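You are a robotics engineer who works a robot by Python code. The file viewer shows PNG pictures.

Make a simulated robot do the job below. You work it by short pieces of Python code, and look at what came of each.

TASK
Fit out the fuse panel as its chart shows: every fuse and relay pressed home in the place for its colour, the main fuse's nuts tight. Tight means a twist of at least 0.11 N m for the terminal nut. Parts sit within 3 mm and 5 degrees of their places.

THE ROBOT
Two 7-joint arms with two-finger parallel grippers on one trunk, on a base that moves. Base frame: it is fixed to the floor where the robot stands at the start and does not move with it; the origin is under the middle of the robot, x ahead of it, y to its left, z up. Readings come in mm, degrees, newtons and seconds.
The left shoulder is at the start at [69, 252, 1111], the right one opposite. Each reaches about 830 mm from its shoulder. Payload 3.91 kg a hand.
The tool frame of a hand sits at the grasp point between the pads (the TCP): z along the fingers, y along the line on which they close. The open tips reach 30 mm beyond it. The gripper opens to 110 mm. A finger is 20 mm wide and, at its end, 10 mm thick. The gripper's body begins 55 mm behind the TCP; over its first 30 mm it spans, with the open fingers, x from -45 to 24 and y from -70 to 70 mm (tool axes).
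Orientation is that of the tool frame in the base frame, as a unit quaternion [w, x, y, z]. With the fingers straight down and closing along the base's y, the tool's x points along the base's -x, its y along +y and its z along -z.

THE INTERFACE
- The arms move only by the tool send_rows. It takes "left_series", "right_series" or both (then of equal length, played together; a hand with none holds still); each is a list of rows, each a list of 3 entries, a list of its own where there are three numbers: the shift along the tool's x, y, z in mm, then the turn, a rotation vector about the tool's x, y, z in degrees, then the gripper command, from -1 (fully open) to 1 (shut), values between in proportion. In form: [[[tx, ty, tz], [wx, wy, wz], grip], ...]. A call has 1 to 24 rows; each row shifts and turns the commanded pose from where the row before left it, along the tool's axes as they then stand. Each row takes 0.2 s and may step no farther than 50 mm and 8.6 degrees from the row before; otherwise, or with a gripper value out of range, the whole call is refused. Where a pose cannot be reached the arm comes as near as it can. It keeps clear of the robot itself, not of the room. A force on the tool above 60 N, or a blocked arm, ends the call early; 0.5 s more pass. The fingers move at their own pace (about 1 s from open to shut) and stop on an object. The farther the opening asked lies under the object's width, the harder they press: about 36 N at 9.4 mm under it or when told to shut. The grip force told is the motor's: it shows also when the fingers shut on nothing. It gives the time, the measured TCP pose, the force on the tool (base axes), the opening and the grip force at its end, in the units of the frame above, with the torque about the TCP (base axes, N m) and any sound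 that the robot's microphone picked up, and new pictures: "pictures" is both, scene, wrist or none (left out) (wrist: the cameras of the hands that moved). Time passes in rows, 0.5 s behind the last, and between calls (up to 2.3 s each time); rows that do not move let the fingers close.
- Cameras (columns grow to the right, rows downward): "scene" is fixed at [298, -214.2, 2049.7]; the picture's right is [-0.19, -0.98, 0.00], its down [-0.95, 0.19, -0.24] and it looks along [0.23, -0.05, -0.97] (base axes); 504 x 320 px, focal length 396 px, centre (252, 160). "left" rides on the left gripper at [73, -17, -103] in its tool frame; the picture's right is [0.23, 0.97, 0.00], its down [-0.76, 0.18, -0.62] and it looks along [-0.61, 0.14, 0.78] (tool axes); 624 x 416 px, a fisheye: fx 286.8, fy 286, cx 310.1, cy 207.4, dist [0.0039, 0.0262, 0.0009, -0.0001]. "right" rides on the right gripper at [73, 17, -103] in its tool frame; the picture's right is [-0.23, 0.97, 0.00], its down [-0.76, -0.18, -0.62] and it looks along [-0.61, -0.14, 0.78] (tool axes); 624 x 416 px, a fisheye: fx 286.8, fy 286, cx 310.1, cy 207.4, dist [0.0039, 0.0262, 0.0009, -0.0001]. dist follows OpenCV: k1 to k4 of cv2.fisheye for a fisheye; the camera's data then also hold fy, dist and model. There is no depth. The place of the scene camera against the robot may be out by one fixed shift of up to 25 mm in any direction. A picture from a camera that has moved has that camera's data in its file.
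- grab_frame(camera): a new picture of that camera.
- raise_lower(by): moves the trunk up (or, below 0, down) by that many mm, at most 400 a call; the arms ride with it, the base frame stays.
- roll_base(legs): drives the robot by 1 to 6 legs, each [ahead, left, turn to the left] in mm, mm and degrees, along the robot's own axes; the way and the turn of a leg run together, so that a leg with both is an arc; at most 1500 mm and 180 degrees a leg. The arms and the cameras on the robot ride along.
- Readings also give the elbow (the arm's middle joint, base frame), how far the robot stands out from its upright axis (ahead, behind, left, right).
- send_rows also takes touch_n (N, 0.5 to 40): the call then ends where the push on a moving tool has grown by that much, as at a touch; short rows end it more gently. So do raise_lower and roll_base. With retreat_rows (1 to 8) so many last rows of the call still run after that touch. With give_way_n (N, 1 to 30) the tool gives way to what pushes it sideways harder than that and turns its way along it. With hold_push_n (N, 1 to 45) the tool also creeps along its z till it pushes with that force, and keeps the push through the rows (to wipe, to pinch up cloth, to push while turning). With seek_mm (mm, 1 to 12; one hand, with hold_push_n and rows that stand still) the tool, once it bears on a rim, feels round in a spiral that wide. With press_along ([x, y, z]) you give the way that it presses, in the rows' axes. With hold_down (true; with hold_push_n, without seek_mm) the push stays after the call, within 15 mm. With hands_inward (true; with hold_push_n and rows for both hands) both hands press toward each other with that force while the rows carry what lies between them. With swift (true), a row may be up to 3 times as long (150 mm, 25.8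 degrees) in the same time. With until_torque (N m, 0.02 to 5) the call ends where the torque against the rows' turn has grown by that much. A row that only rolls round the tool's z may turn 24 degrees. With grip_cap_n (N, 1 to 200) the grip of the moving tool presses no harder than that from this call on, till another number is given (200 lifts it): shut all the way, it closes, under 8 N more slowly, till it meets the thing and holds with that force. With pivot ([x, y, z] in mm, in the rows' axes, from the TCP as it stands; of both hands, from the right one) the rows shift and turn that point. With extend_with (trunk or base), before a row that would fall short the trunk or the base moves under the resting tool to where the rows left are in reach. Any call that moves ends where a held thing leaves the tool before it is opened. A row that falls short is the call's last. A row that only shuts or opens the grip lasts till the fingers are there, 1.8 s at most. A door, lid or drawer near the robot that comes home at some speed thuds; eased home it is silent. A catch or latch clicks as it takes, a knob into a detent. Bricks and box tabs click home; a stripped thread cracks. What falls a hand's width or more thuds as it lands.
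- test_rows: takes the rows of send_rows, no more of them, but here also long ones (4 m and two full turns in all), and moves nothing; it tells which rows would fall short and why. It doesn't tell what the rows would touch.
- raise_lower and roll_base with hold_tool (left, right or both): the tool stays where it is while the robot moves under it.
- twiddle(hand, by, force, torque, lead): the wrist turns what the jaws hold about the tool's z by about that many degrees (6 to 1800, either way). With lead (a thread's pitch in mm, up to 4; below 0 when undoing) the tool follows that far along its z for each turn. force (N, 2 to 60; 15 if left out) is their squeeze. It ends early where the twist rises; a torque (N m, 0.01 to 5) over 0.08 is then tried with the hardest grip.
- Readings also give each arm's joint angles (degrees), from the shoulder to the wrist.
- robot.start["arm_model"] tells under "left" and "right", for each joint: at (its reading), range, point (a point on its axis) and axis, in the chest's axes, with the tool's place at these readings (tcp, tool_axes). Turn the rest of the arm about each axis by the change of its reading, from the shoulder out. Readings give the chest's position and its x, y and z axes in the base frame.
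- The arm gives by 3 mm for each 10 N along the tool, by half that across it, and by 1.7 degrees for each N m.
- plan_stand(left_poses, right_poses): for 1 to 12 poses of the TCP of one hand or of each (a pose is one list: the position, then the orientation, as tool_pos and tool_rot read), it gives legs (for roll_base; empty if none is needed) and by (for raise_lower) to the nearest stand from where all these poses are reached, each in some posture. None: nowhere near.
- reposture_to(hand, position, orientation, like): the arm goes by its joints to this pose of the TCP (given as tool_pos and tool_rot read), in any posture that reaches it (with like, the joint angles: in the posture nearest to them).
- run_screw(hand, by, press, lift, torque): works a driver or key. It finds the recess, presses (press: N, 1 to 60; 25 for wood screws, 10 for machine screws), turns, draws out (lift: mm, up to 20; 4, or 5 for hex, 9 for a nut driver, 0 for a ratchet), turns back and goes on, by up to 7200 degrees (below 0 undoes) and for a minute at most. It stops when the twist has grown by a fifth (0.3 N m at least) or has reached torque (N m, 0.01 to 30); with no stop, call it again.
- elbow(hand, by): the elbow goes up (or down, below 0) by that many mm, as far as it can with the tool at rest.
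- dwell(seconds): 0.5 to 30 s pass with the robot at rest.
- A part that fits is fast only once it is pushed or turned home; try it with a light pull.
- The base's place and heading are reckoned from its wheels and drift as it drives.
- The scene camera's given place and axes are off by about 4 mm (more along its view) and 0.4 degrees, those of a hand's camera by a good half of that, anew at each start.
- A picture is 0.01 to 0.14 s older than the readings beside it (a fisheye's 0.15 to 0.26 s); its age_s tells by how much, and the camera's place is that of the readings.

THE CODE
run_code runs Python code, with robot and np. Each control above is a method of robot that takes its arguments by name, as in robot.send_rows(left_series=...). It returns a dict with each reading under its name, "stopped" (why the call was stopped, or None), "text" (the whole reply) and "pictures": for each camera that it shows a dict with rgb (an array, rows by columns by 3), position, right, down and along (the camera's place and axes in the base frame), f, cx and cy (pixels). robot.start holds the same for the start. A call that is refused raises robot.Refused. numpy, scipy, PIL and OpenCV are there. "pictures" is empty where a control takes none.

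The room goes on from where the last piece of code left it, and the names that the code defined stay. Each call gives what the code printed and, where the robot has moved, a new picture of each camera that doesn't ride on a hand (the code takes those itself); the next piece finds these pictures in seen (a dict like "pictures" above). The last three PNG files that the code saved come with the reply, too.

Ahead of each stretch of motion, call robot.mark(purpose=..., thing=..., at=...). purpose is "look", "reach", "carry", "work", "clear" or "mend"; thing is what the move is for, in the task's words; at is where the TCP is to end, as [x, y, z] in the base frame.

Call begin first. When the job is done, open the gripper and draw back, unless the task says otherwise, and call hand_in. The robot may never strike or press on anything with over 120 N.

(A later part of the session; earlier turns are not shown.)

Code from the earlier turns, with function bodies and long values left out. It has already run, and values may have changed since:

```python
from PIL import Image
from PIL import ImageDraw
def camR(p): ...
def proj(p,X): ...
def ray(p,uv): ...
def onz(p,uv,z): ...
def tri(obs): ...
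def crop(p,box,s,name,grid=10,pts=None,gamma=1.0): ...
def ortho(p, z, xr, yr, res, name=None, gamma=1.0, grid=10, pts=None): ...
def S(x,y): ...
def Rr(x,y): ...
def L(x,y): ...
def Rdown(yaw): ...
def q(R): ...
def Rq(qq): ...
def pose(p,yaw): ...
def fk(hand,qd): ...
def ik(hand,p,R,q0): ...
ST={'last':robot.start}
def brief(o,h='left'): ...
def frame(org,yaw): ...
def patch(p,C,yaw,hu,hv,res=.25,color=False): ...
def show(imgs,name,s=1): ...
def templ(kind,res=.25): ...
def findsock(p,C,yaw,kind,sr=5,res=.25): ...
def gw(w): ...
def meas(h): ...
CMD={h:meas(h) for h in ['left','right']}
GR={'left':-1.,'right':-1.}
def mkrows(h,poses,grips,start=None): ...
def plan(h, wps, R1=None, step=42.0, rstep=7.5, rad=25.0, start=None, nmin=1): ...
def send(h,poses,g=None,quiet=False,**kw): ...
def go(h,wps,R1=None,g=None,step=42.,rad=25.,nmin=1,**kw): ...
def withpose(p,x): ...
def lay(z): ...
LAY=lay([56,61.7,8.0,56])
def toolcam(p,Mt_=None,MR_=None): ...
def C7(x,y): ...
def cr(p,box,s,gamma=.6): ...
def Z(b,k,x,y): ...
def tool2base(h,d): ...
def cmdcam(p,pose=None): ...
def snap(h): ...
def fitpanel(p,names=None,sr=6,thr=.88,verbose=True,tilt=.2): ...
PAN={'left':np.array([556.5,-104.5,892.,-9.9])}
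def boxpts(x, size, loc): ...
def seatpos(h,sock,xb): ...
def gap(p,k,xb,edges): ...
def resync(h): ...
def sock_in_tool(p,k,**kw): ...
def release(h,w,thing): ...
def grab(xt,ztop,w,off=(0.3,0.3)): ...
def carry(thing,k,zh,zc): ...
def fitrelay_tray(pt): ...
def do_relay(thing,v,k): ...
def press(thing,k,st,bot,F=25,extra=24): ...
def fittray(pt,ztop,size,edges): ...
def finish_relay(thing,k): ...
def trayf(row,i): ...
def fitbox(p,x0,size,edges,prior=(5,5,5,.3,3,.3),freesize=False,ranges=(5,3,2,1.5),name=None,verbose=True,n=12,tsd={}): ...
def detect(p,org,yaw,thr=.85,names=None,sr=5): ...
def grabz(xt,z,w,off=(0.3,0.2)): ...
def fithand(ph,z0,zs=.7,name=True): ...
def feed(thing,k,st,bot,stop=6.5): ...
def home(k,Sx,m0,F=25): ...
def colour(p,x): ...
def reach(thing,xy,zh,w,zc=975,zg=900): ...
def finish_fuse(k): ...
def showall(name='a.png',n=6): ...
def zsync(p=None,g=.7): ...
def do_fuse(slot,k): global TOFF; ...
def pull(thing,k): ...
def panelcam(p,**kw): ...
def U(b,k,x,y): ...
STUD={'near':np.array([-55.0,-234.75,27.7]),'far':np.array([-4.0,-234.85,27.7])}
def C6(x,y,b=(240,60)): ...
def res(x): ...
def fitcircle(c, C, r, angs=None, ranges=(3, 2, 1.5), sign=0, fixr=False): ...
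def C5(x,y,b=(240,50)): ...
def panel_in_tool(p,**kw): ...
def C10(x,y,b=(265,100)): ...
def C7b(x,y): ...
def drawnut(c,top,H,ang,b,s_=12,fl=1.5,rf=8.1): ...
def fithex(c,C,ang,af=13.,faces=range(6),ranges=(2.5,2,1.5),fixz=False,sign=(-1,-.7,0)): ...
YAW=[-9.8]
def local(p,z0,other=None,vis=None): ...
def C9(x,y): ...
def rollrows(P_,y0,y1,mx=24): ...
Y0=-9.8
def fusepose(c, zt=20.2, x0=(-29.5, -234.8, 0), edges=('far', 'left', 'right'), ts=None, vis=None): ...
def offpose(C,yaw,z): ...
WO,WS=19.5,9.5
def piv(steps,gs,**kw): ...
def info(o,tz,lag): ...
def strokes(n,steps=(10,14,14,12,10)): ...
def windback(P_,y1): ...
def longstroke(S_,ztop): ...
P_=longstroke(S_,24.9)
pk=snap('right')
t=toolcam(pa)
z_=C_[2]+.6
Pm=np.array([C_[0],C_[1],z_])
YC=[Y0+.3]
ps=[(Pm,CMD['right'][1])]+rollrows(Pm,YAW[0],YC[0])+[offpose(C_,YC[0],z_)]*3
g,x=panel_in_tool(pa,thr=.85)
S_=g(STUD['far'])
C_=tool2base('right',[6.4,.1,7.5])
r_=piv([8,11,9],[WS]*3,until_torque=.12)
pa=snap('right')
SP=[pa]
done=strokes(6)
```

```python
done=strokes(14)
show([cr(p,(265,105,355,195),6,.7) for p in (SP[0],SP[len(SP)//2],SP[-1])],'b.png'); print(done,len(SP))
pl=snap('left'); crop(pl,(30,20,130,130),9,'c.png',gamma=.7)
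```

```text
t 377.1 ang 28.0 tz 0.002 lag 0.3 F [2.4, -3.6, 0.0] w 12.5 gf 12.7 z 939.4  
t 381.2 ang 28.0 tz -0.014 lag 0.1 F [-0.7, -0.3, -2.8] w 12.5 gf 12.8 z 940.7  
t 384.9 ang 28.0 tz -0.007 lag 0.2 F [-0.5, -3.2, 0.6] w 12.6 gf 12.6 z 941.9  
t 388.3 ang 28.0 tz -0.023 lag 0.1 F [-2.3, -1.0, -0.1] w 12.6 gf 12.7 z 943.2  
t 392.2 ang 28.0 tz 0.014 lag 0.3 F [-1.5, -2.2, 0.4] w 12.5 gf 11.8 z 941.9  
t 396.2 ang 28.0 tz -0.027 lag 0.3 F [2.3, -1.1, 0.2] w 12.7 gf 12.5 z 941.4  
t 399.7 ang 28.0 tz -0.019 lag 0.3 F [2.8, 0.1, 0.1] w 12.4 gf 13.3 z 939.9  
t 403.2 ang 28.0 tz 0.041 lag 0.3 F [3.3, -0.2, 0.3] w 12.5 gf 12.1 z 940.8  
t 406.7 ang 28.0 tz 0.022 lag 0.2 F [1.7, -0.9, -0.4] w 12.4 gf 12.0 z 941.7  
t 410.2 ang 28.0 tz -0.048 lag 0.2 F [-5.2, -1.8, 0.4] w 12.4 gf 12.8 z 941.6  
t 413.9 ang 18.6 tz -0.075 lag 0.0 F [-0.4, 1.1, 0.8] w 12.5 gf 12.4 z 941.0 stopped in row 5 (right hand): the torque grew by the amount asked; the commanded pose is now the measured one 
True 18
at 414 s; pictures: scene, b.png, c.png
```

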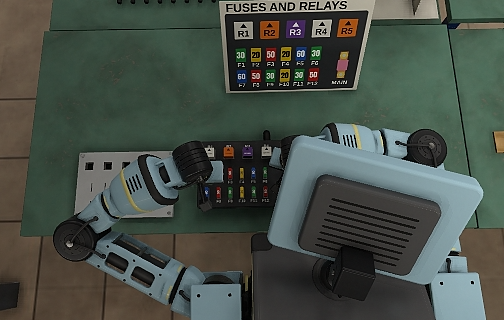

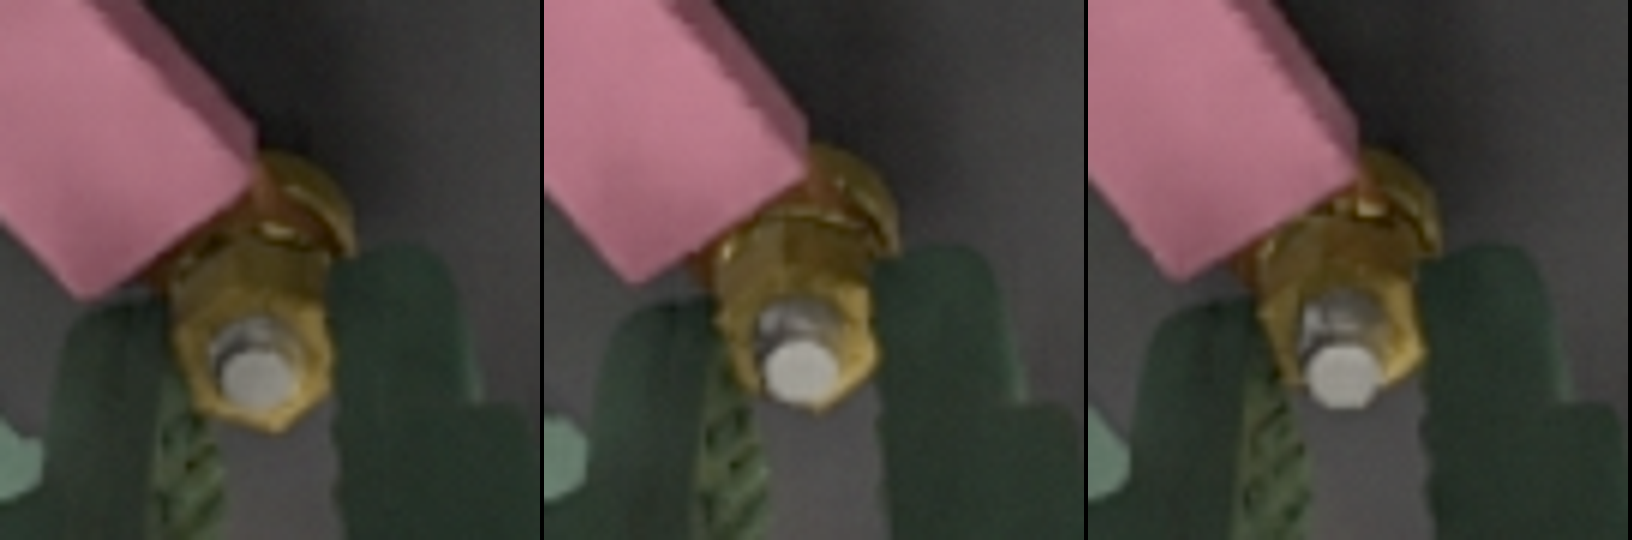

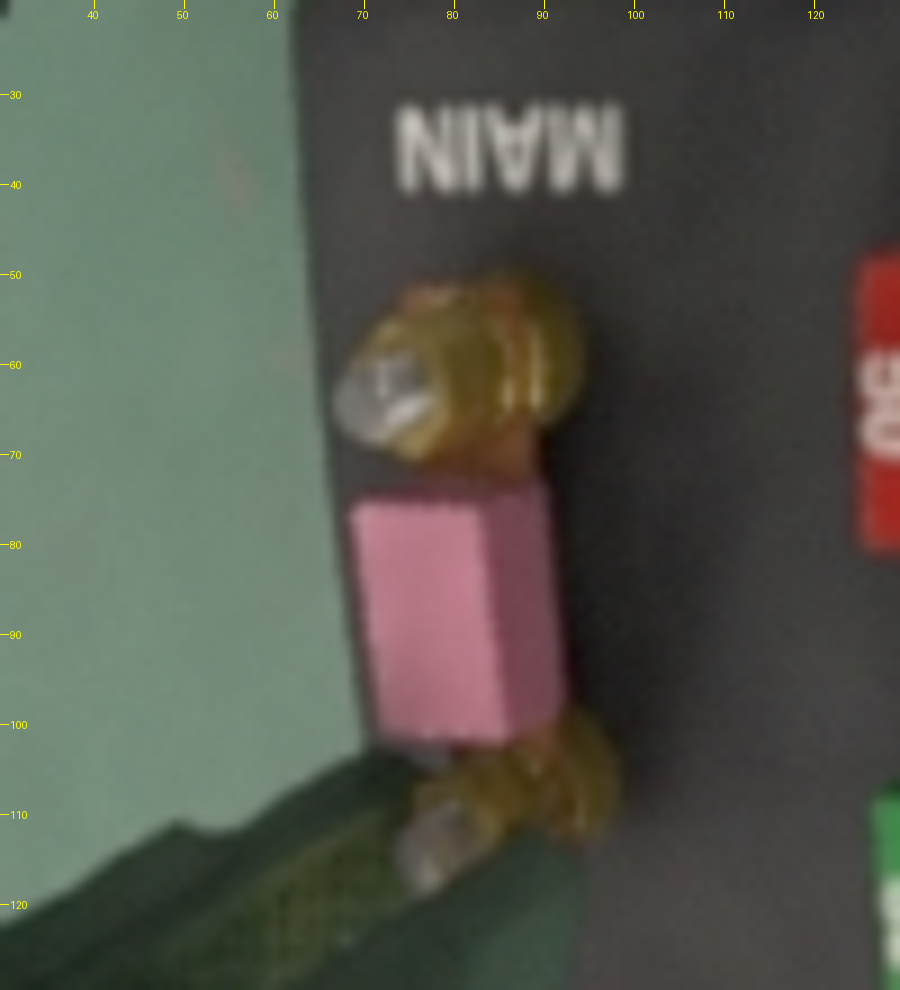

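```python
robot.mark(purpose='work',thing='tighten the far terminal nut',at=CMD['right'][0].tolist())
r_=piv([0],[0.]); print(info(*r_))
for i in range(4):
    o,tz,lag=piv([1.25,1.25],[0.,0.]); print(info(o,tz,lag),o['right_moment'])
    if tz>.165 or YC[0]-YAW[0]>27: break
pa=snap('right'); show([cr(p,(265,105,355,195),7,.6) for p in (SP[-1],pa)],'b.png')
```

```text
t 414.6 ang 18.6 tz -0.002 lag 0.0 F [-0.4, -0.1, 0.2] w 12.2 gf 35.8 z 941.0  
t 415.2 ang 21.1 tz 0.179 lag -0.6 F [2.6, 0.2, -0.2] w 12.2 gf 35.6 z 941.0   [-0.01, -0.02, 0.17]
at 415 s; pictures: scene, b.png
```

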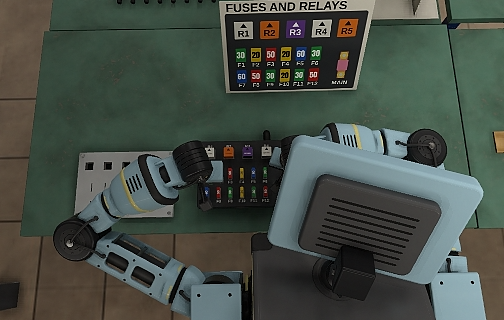

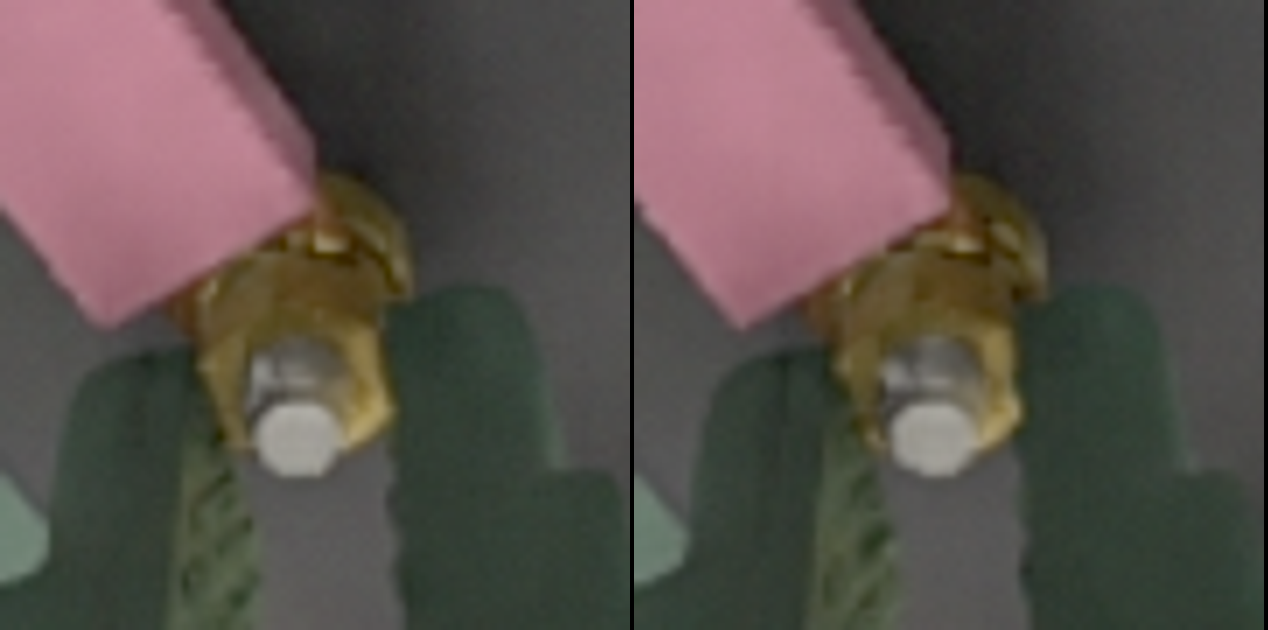

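```python
o,tz,lag=piv([0.8,0],[0.,0.]); print(info(o,tz,lag),o['right_moment'])
pa=snap('right'); t=toolcam(pa); g,x=panel_in_tool(pa,thr=.85); S_=g(STUD['far']); print(S_.round(2),'body corner',onz(t,(280.3,151.5),S_[2]+7.5).round(1))
```

```text
t 415.6 ang 21.9 tz 0.130 lag -0.7 F [2.6, -1.6, 0.1] w 12.2 gf 36.0 z 941.0   [-0.02, -0.06, 0.13]
panel [ 5.6129e+02 -1.0545e+02  8.9875e+02 -1.0810e+01  5.0000e-02 -2.0000e-02] n ['L5', 'L6', 'LM'] rms px 0.05
[ 6.07  0.18 17.95] body corner [ 14.3 -12.2  25.5]
at 416 s; pictures: scene
```

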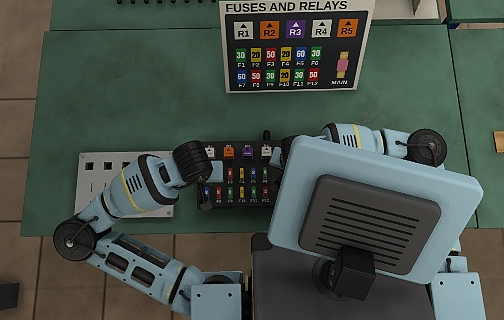

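```python
o,tz,lag=piv([1.0,1.0,0],[0.]*3); print(info(o,tz,lag),o['right_moment'])
for i in range(2):
    o=robot.dwell(seconds=.5); ST['last']=o; print(o['right_moment'],o['right_contact_force'])
```

```text
t 416.3 ang 23.9 tz 0.180 lag -0.5 F [1.2, -0.7, 0.3] w 12.2 gf 35.9 z 940.1   [0.03, -0.13, 0.18]
[0.0, -0.14, 0.18] [2.7, -1.1, 0.7]
[-0.02, 0.0, 0.04] [3.8, -0.5, 0.5]
at 417 s; pictures: scene
```

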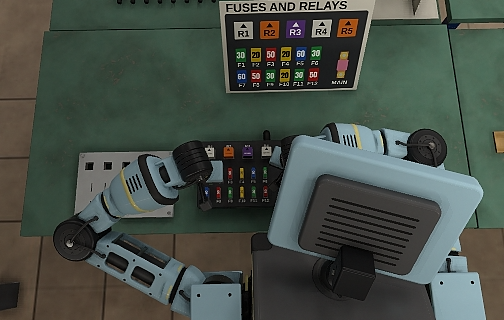

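```python
print(o['text'])
pb=snap('right'); show([cr(p,(265,105,355,195),8,.6) for p in (pa,pb)],'b.png')
print('yaw',np.degrees(np.arctan2(*(-meas('right')[1].apply([1,0,0]))[[1,0]])),YAW[0])
```

```text
t: 417.3
left_tool_pos: [516.1, -105.8, 1038.8]
left_tool_rot: [-0.002, 0.086, 0.996, 0.0]
left_contact_force: [-0.4, -0.2, -0.5]
left_mean force: [0.05, 0.16, 0.32]
left_moment: [0.0, 0.02, -0.03]
left_grip_width: 20.7
left_grasp_force: 0.1
left_joint angles: [126.2, 67.8, -72.3, 131.7, -71.2, 106.1, -113.2]
left_elbow: [422.3, 175.4, 1132.7]
right_tool_pos: [517.7, -339.2, 940.1]
right_tool_rot: [0.002, 0.285, 0.958, 0.0]
right_contact_force: [3.8, -0.5, 0.5]
right_mean force: [2.83, -0.03, 0.1]
right_moment: [-0.02, 0.0, 0.04]
right_grip_width: 12.2
right_grasp_force: 35.3
right_joint angles: [117.6, 4.2, -84.4, 100.4, -90.8, 95.9, -60.6]
right_elbow: [466.4, -640.8, 1102.3]
trunk travel left (down, up): [-372.0, 143.0]
robot x, y, heading: [109.3, -328.7, -9.4]
stands out: [471.0, 300.0, 619.0, 317.0]
chest position: [163.2, -340.3, 1116.8]
chest axes: [[0.8601, -0.1473, -0.4883], [0.1688, 0.9857, 0.0], [0.4813, -0.0824, 0.8727]]
yaw -33.135059239259746 -33.42818147919881
at 417 s; pictures: b.png
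```

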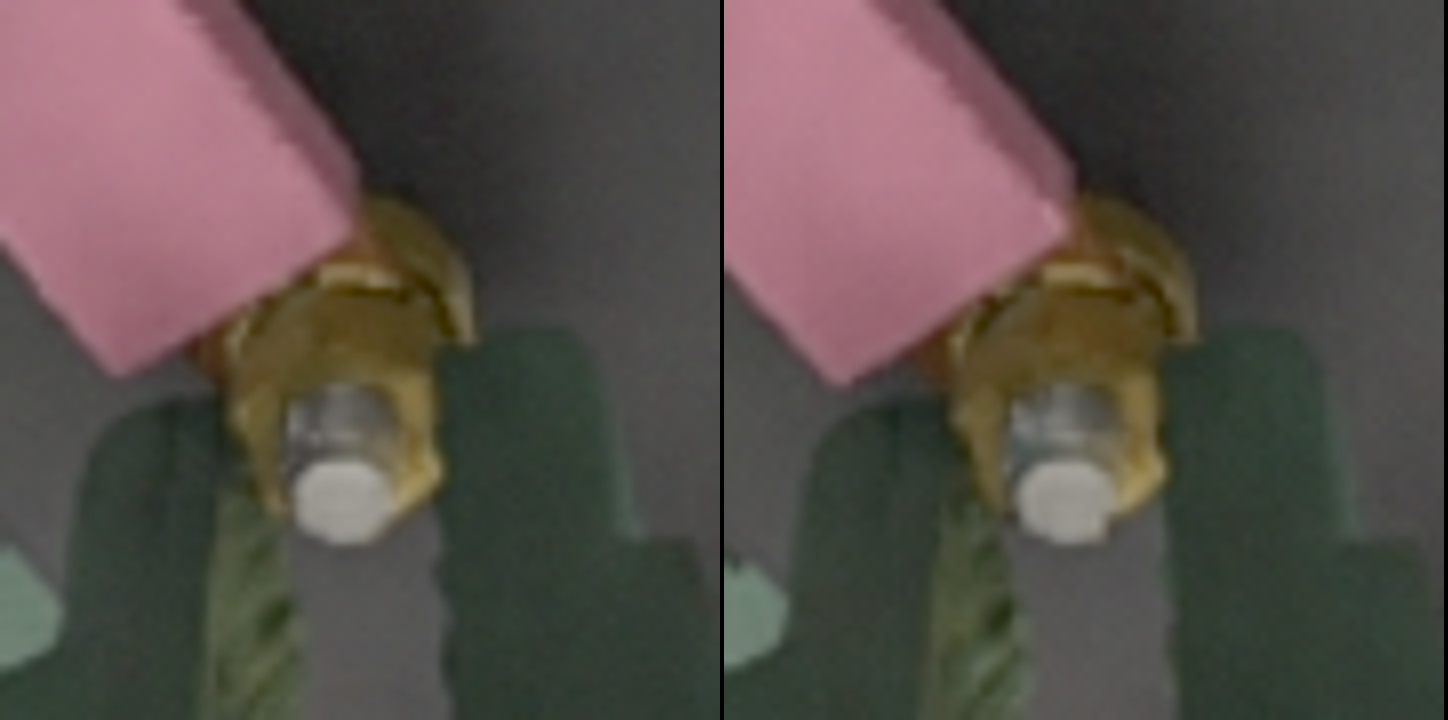

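```python
o,tz,lag=piv([1.0,1.0,1.0],[0.]*3); print(info(o,tz,lag),o['right_moment'])
pb=snap('right'); show([cr(p,(265,105,355,195),8,.6) for p in (pa,pb)],'b.png')
```

```text
t 418.3 ang 26.9 tz 0.270 lag -0.8 F [1.5, -1.0, -0.7] w 12.2 gf 35.5 z 940.1   [-0.03, -0.03, 0.27]
at 418 s; pictures: scene, b.png
```

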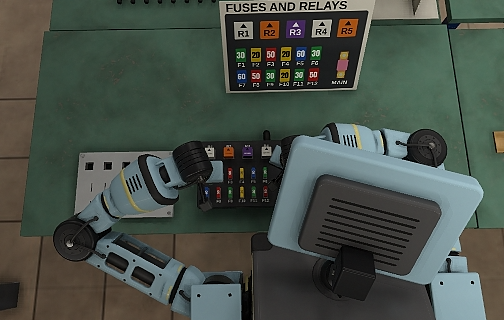

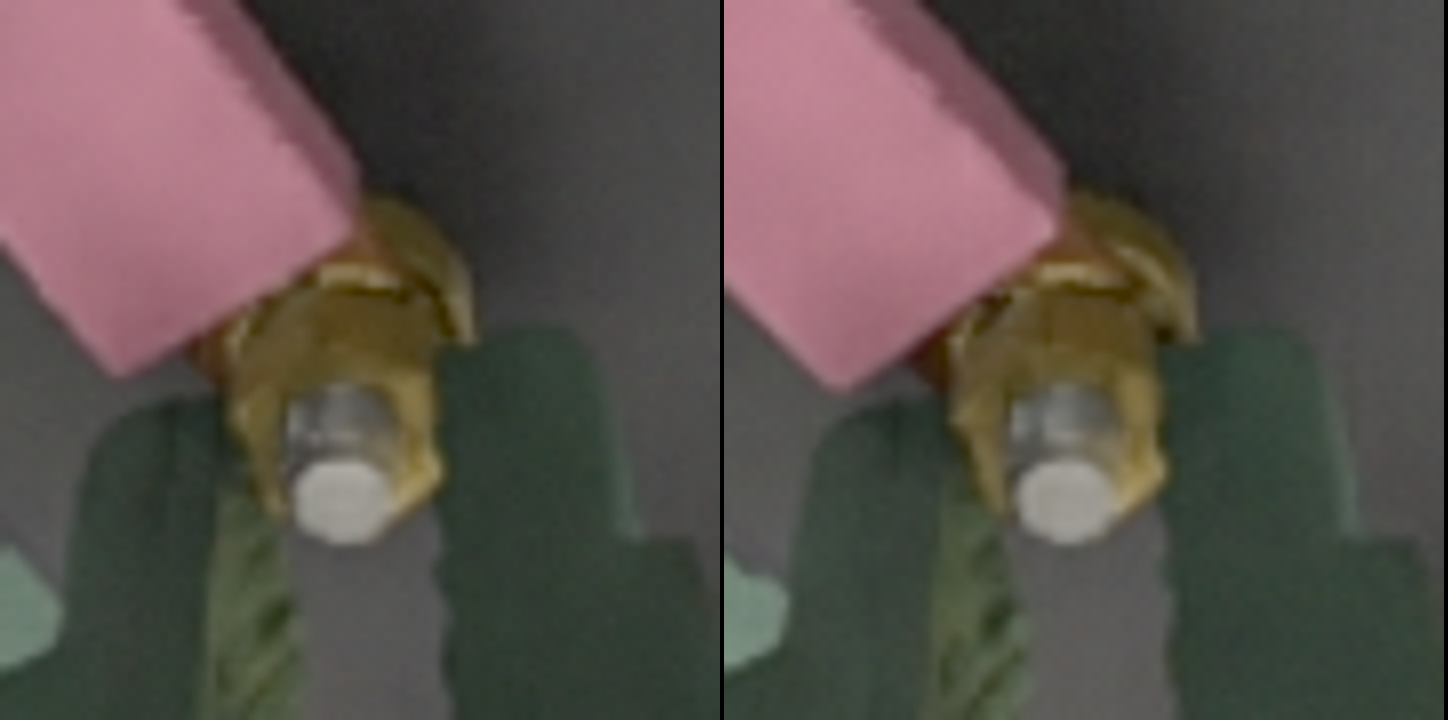

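```python
release('right',22,'far terminal nut')
CMD['left']=meas('left')
P_=CMD['right'][0]
robot.mark(purpose='clear',thing='hands away from the fuse panel',at=[455,-430,1065])
pr_=plan('right',[[P_[0],P_[1],1000],[455,-430,1065]],CMD['right'][1],step=36,rad=30,nmin=9); n=len(pr_)
w=np.clip((np.arange(n)-2)/(n-3),0,1); pr_=[(p_,Rdown(YAW[0]+(Y0-YAW[0])*t)) for (p_,_),t in zip(pr_,w)]
pl_=plan('left',[[480,-95,1085]],CMD['left'][1],nmin=n); pr_+=[pr_[-1]]*2; pl_+=[pl_[-1]]*2
gr=[gw(22)]*4+[-1.]*(len(pr_)-4)
rr=mkrows('right',pr_,gr); ll=mkrows('left',pl_,[-1.]*len(pl_))
print(robot.test_rows(right_series=rr,left_series=ll)['text'])
o=robot.send_rows(right_series=rr,left_series=ll); brief(o,'right'); brief(o,'left')
CMD['right']=pr_[-1]; CMD['left']=pl_[-1]; GR['left']=GR['right']=-1.
pf_r=snap('right'); pf_l=snap('left')
crop(pf_r,(0,0,624,416),2,'a.png',grid=0); crop(pf_l,(0,0,624,416),2,'b.png',grid=0)
```

```text
every row is in reach
t 421.3 stop: None pos [455.2, -429.5, 1061.9] rv [-0.11 -0.23 -9.64] F [1.0, -0.2, 0.1] M [0.01, 0.02, -0.01] w 109.6 gf 0.0
    ["left joints allow a turn about the tool's z of: [60.0, -280.0]", "right joints allow a turn about the tool's z of: [270.0, -90.0]"]
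t 421.3 stop: None pos [481.0, -94.7, 1084.4] rv [ 0.    0.23 -9.87] F [0.1, -0.3, -0.2] M [0.0, -0.02, -0.01] w 110.2 gf 0.0
    ["left joints allow a turn about the tool's z of: [60.0, -280.0]", "right joints allow a turn about the tool's z of: [270.0, -90.0]"]
at 421 s; pictures: scene, a.png, b.png
```

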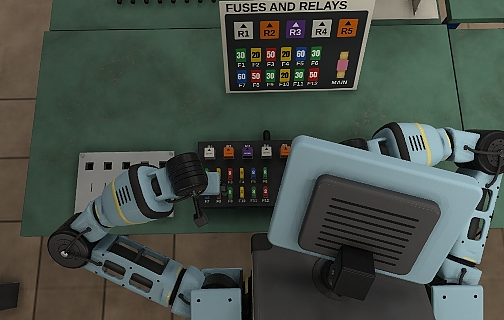

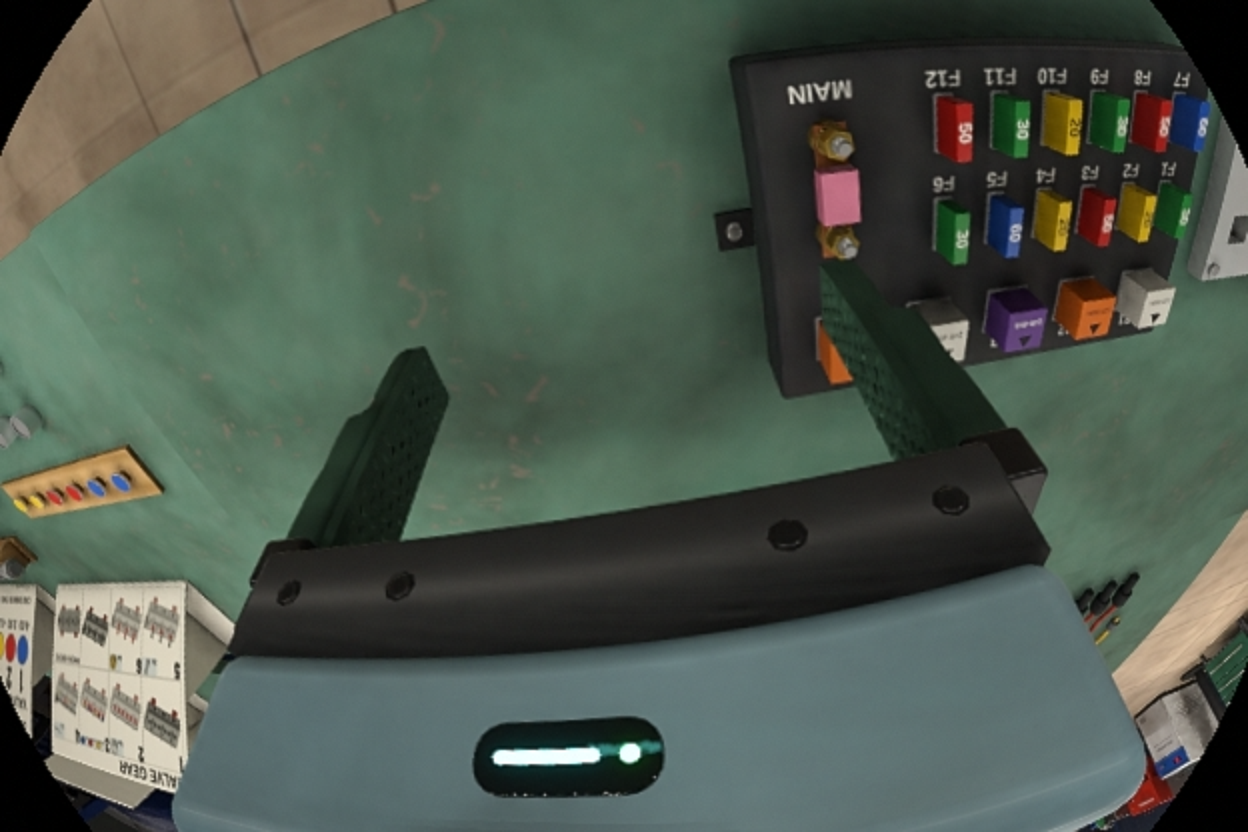

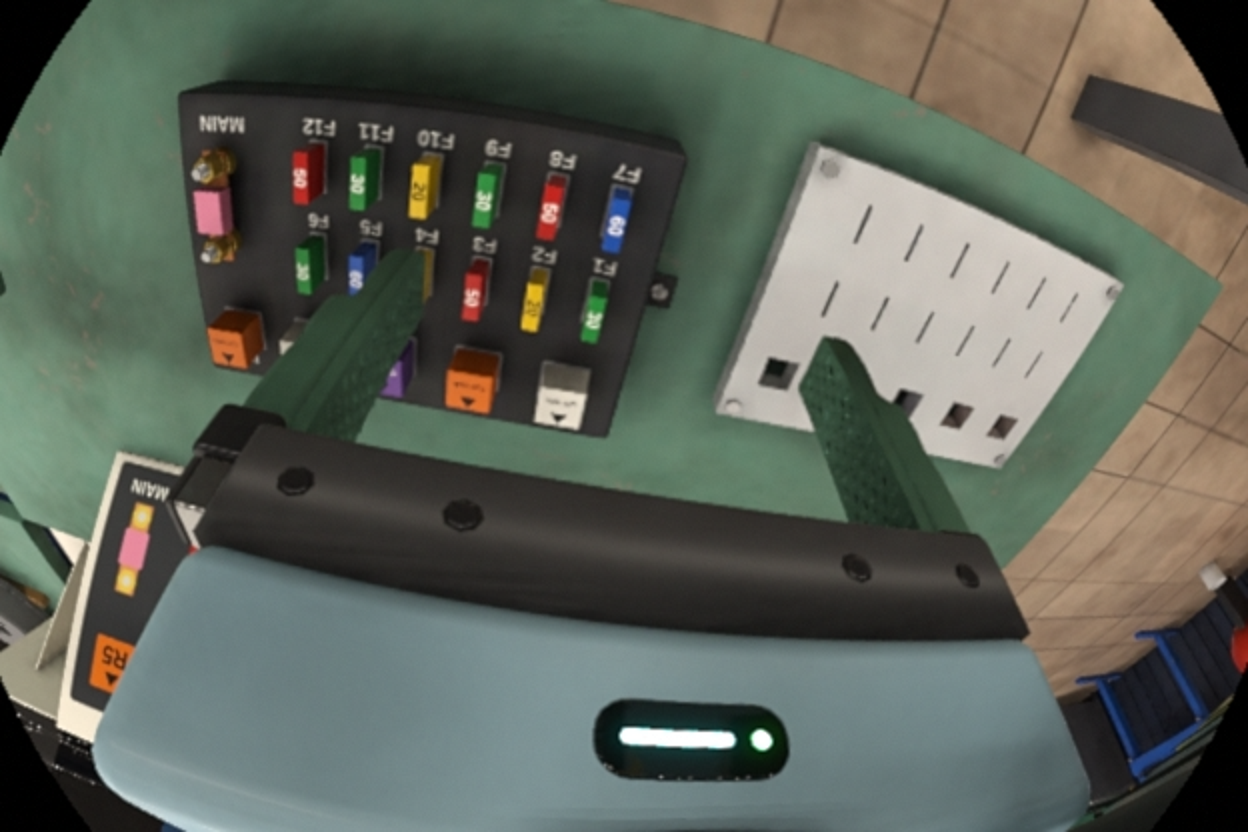

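```python
PAN['right']=np.array([558.,-105.8,897.,-9.8])
outs=[]
for p,b in [(pf_r,(385,25,610,200)),(pf_l,(85,45,345,225))]:
    c=panelcam(p,sr=8); s_=6
    im=Image.fromarray(cr(c,b,s_,.8)); d=ImageDraw.Draw(im)
    for k,(u,v) in LAY.items():
        if k[0]=='L': continue
        a,w_,h=(14.4,4.45,21.6) if k[0]=='F' else (14,14,25)
        uv=(proj(c,[(u+i*a,v+j*w_,h) for i,j in[(1,1),(1,-1),(-1,-1),(-1,1),(1,1)]])-b[:2]+.5)*s_; d.line(uv.ravel().tolist(),fill='cyan')
    for k,S in STUD.items():
        tt=np.radians(np.arange(0,361,15)); uv=(proj(c,np.c_[S[0]+7*np.cos(tt),S[1]+7*np.sin(tt),0*tt+20.3])-b[:2]+.5)*s_; d.line(uv.ravel().tolist(),fill='cyan')
    im.save(p['hand']+'.png'); print('main fuse offset',fusepose(c,edges=('far','near','left','right')))
```

```text
panel [ 5.5864e+02 -1.0511e+02  8.9741e+02 -1.0070e+01  2.2000e-01  2.4000e-01] n ['L1', 'L2', 'L3', 'L4', 'L5', 'L6', 'L7', 'L8', 'L9', 'L10', 'L11', 'L12', 'LM'] rms px 0.04
main fuse offset (array([ 0.62, -1.72, -0.32]), np.float64(0.38))
panel [ 5.5677e+02 -1.0701e+02  8.9370e+02 -9.8400e+00 -8.0000e-02  7.0000e-02] n ['L1', 'L2', 'L3', 'L4', 'L5', 'L6', 'L7', 'L8', 'L9', 'L10', 'L11', 'L12', 'LM'] rms px 0.05
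main fuse offset (array([0.68, 0.07, 0.54]), np.float64(0.05))
at 421 s; pictures: right.png, left.png
```

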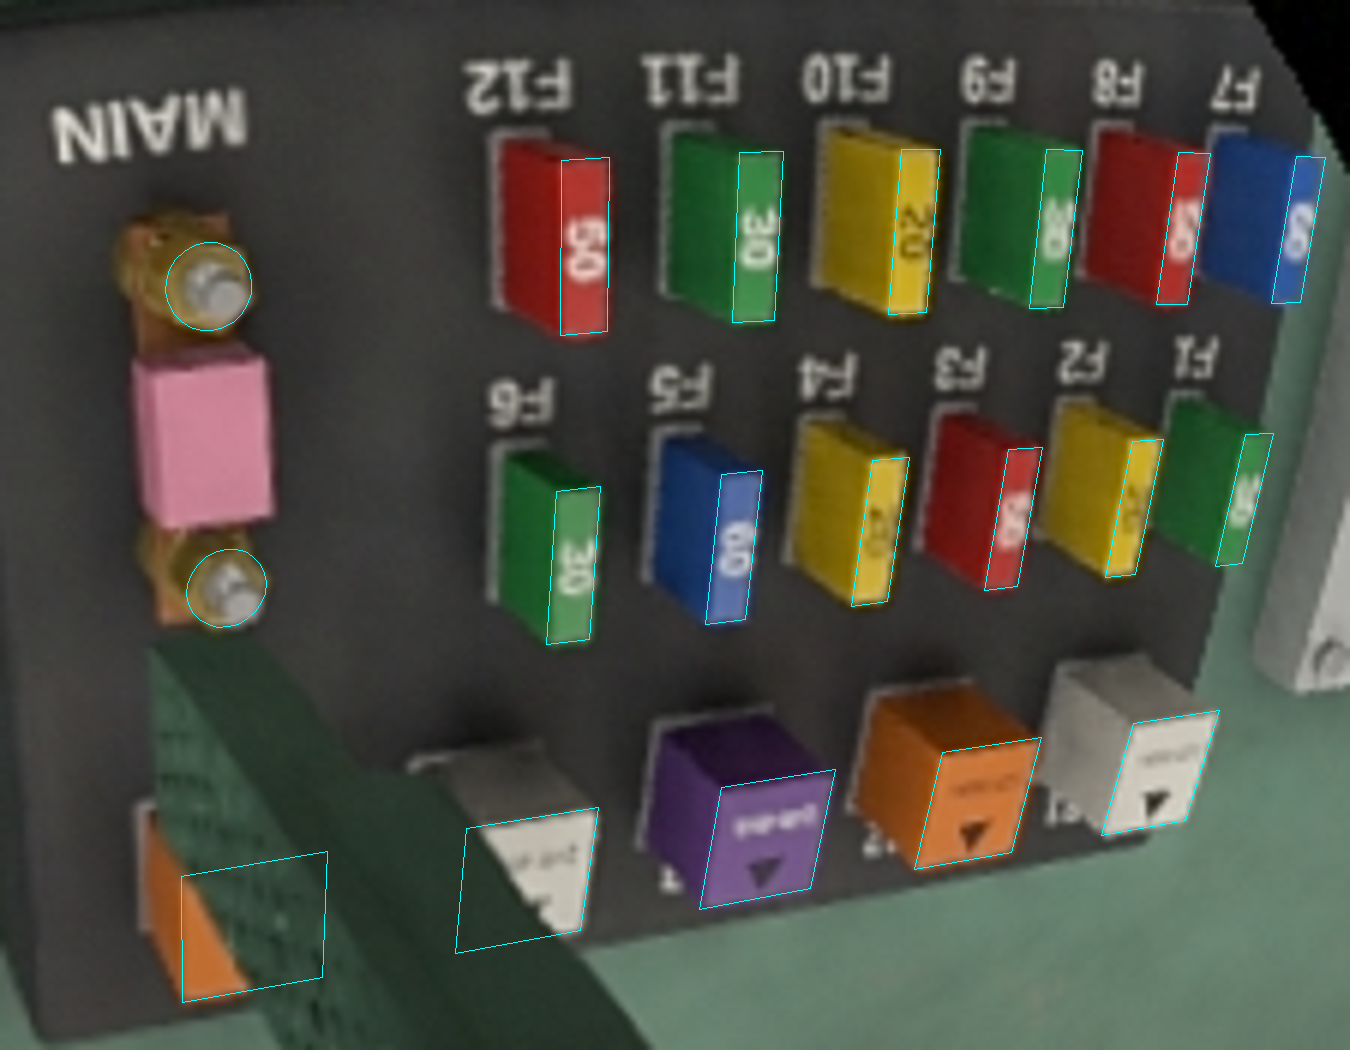

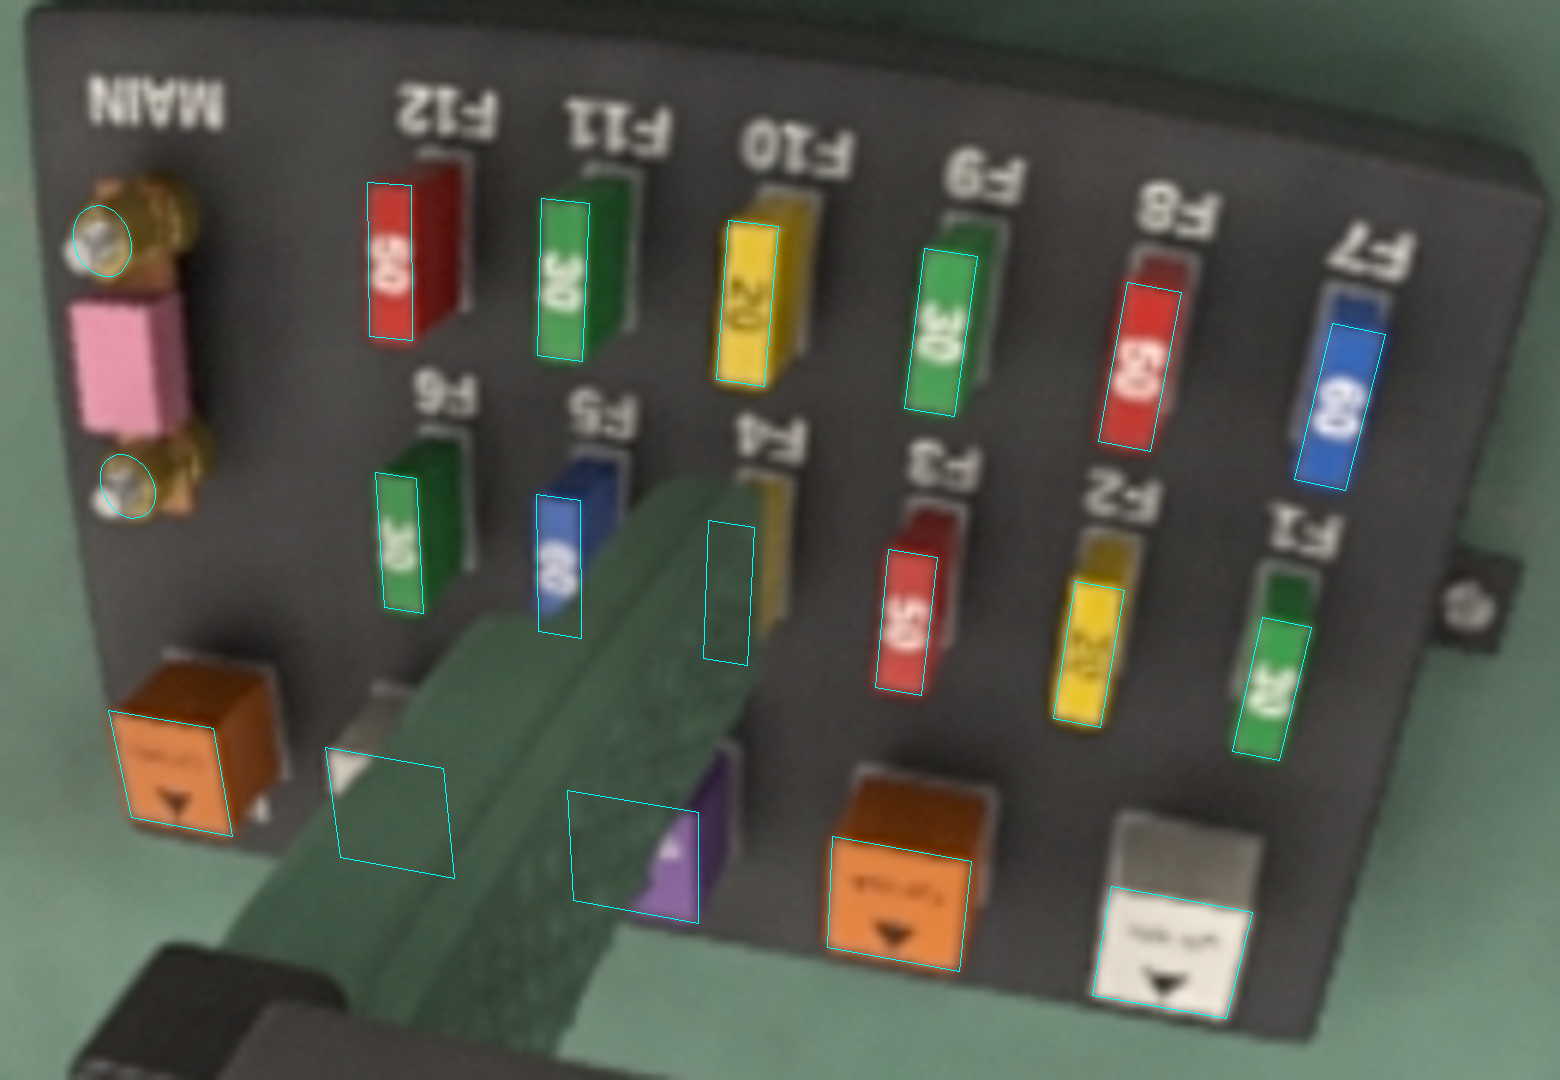

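Request:
hand_in()

```text
Handed in.
```

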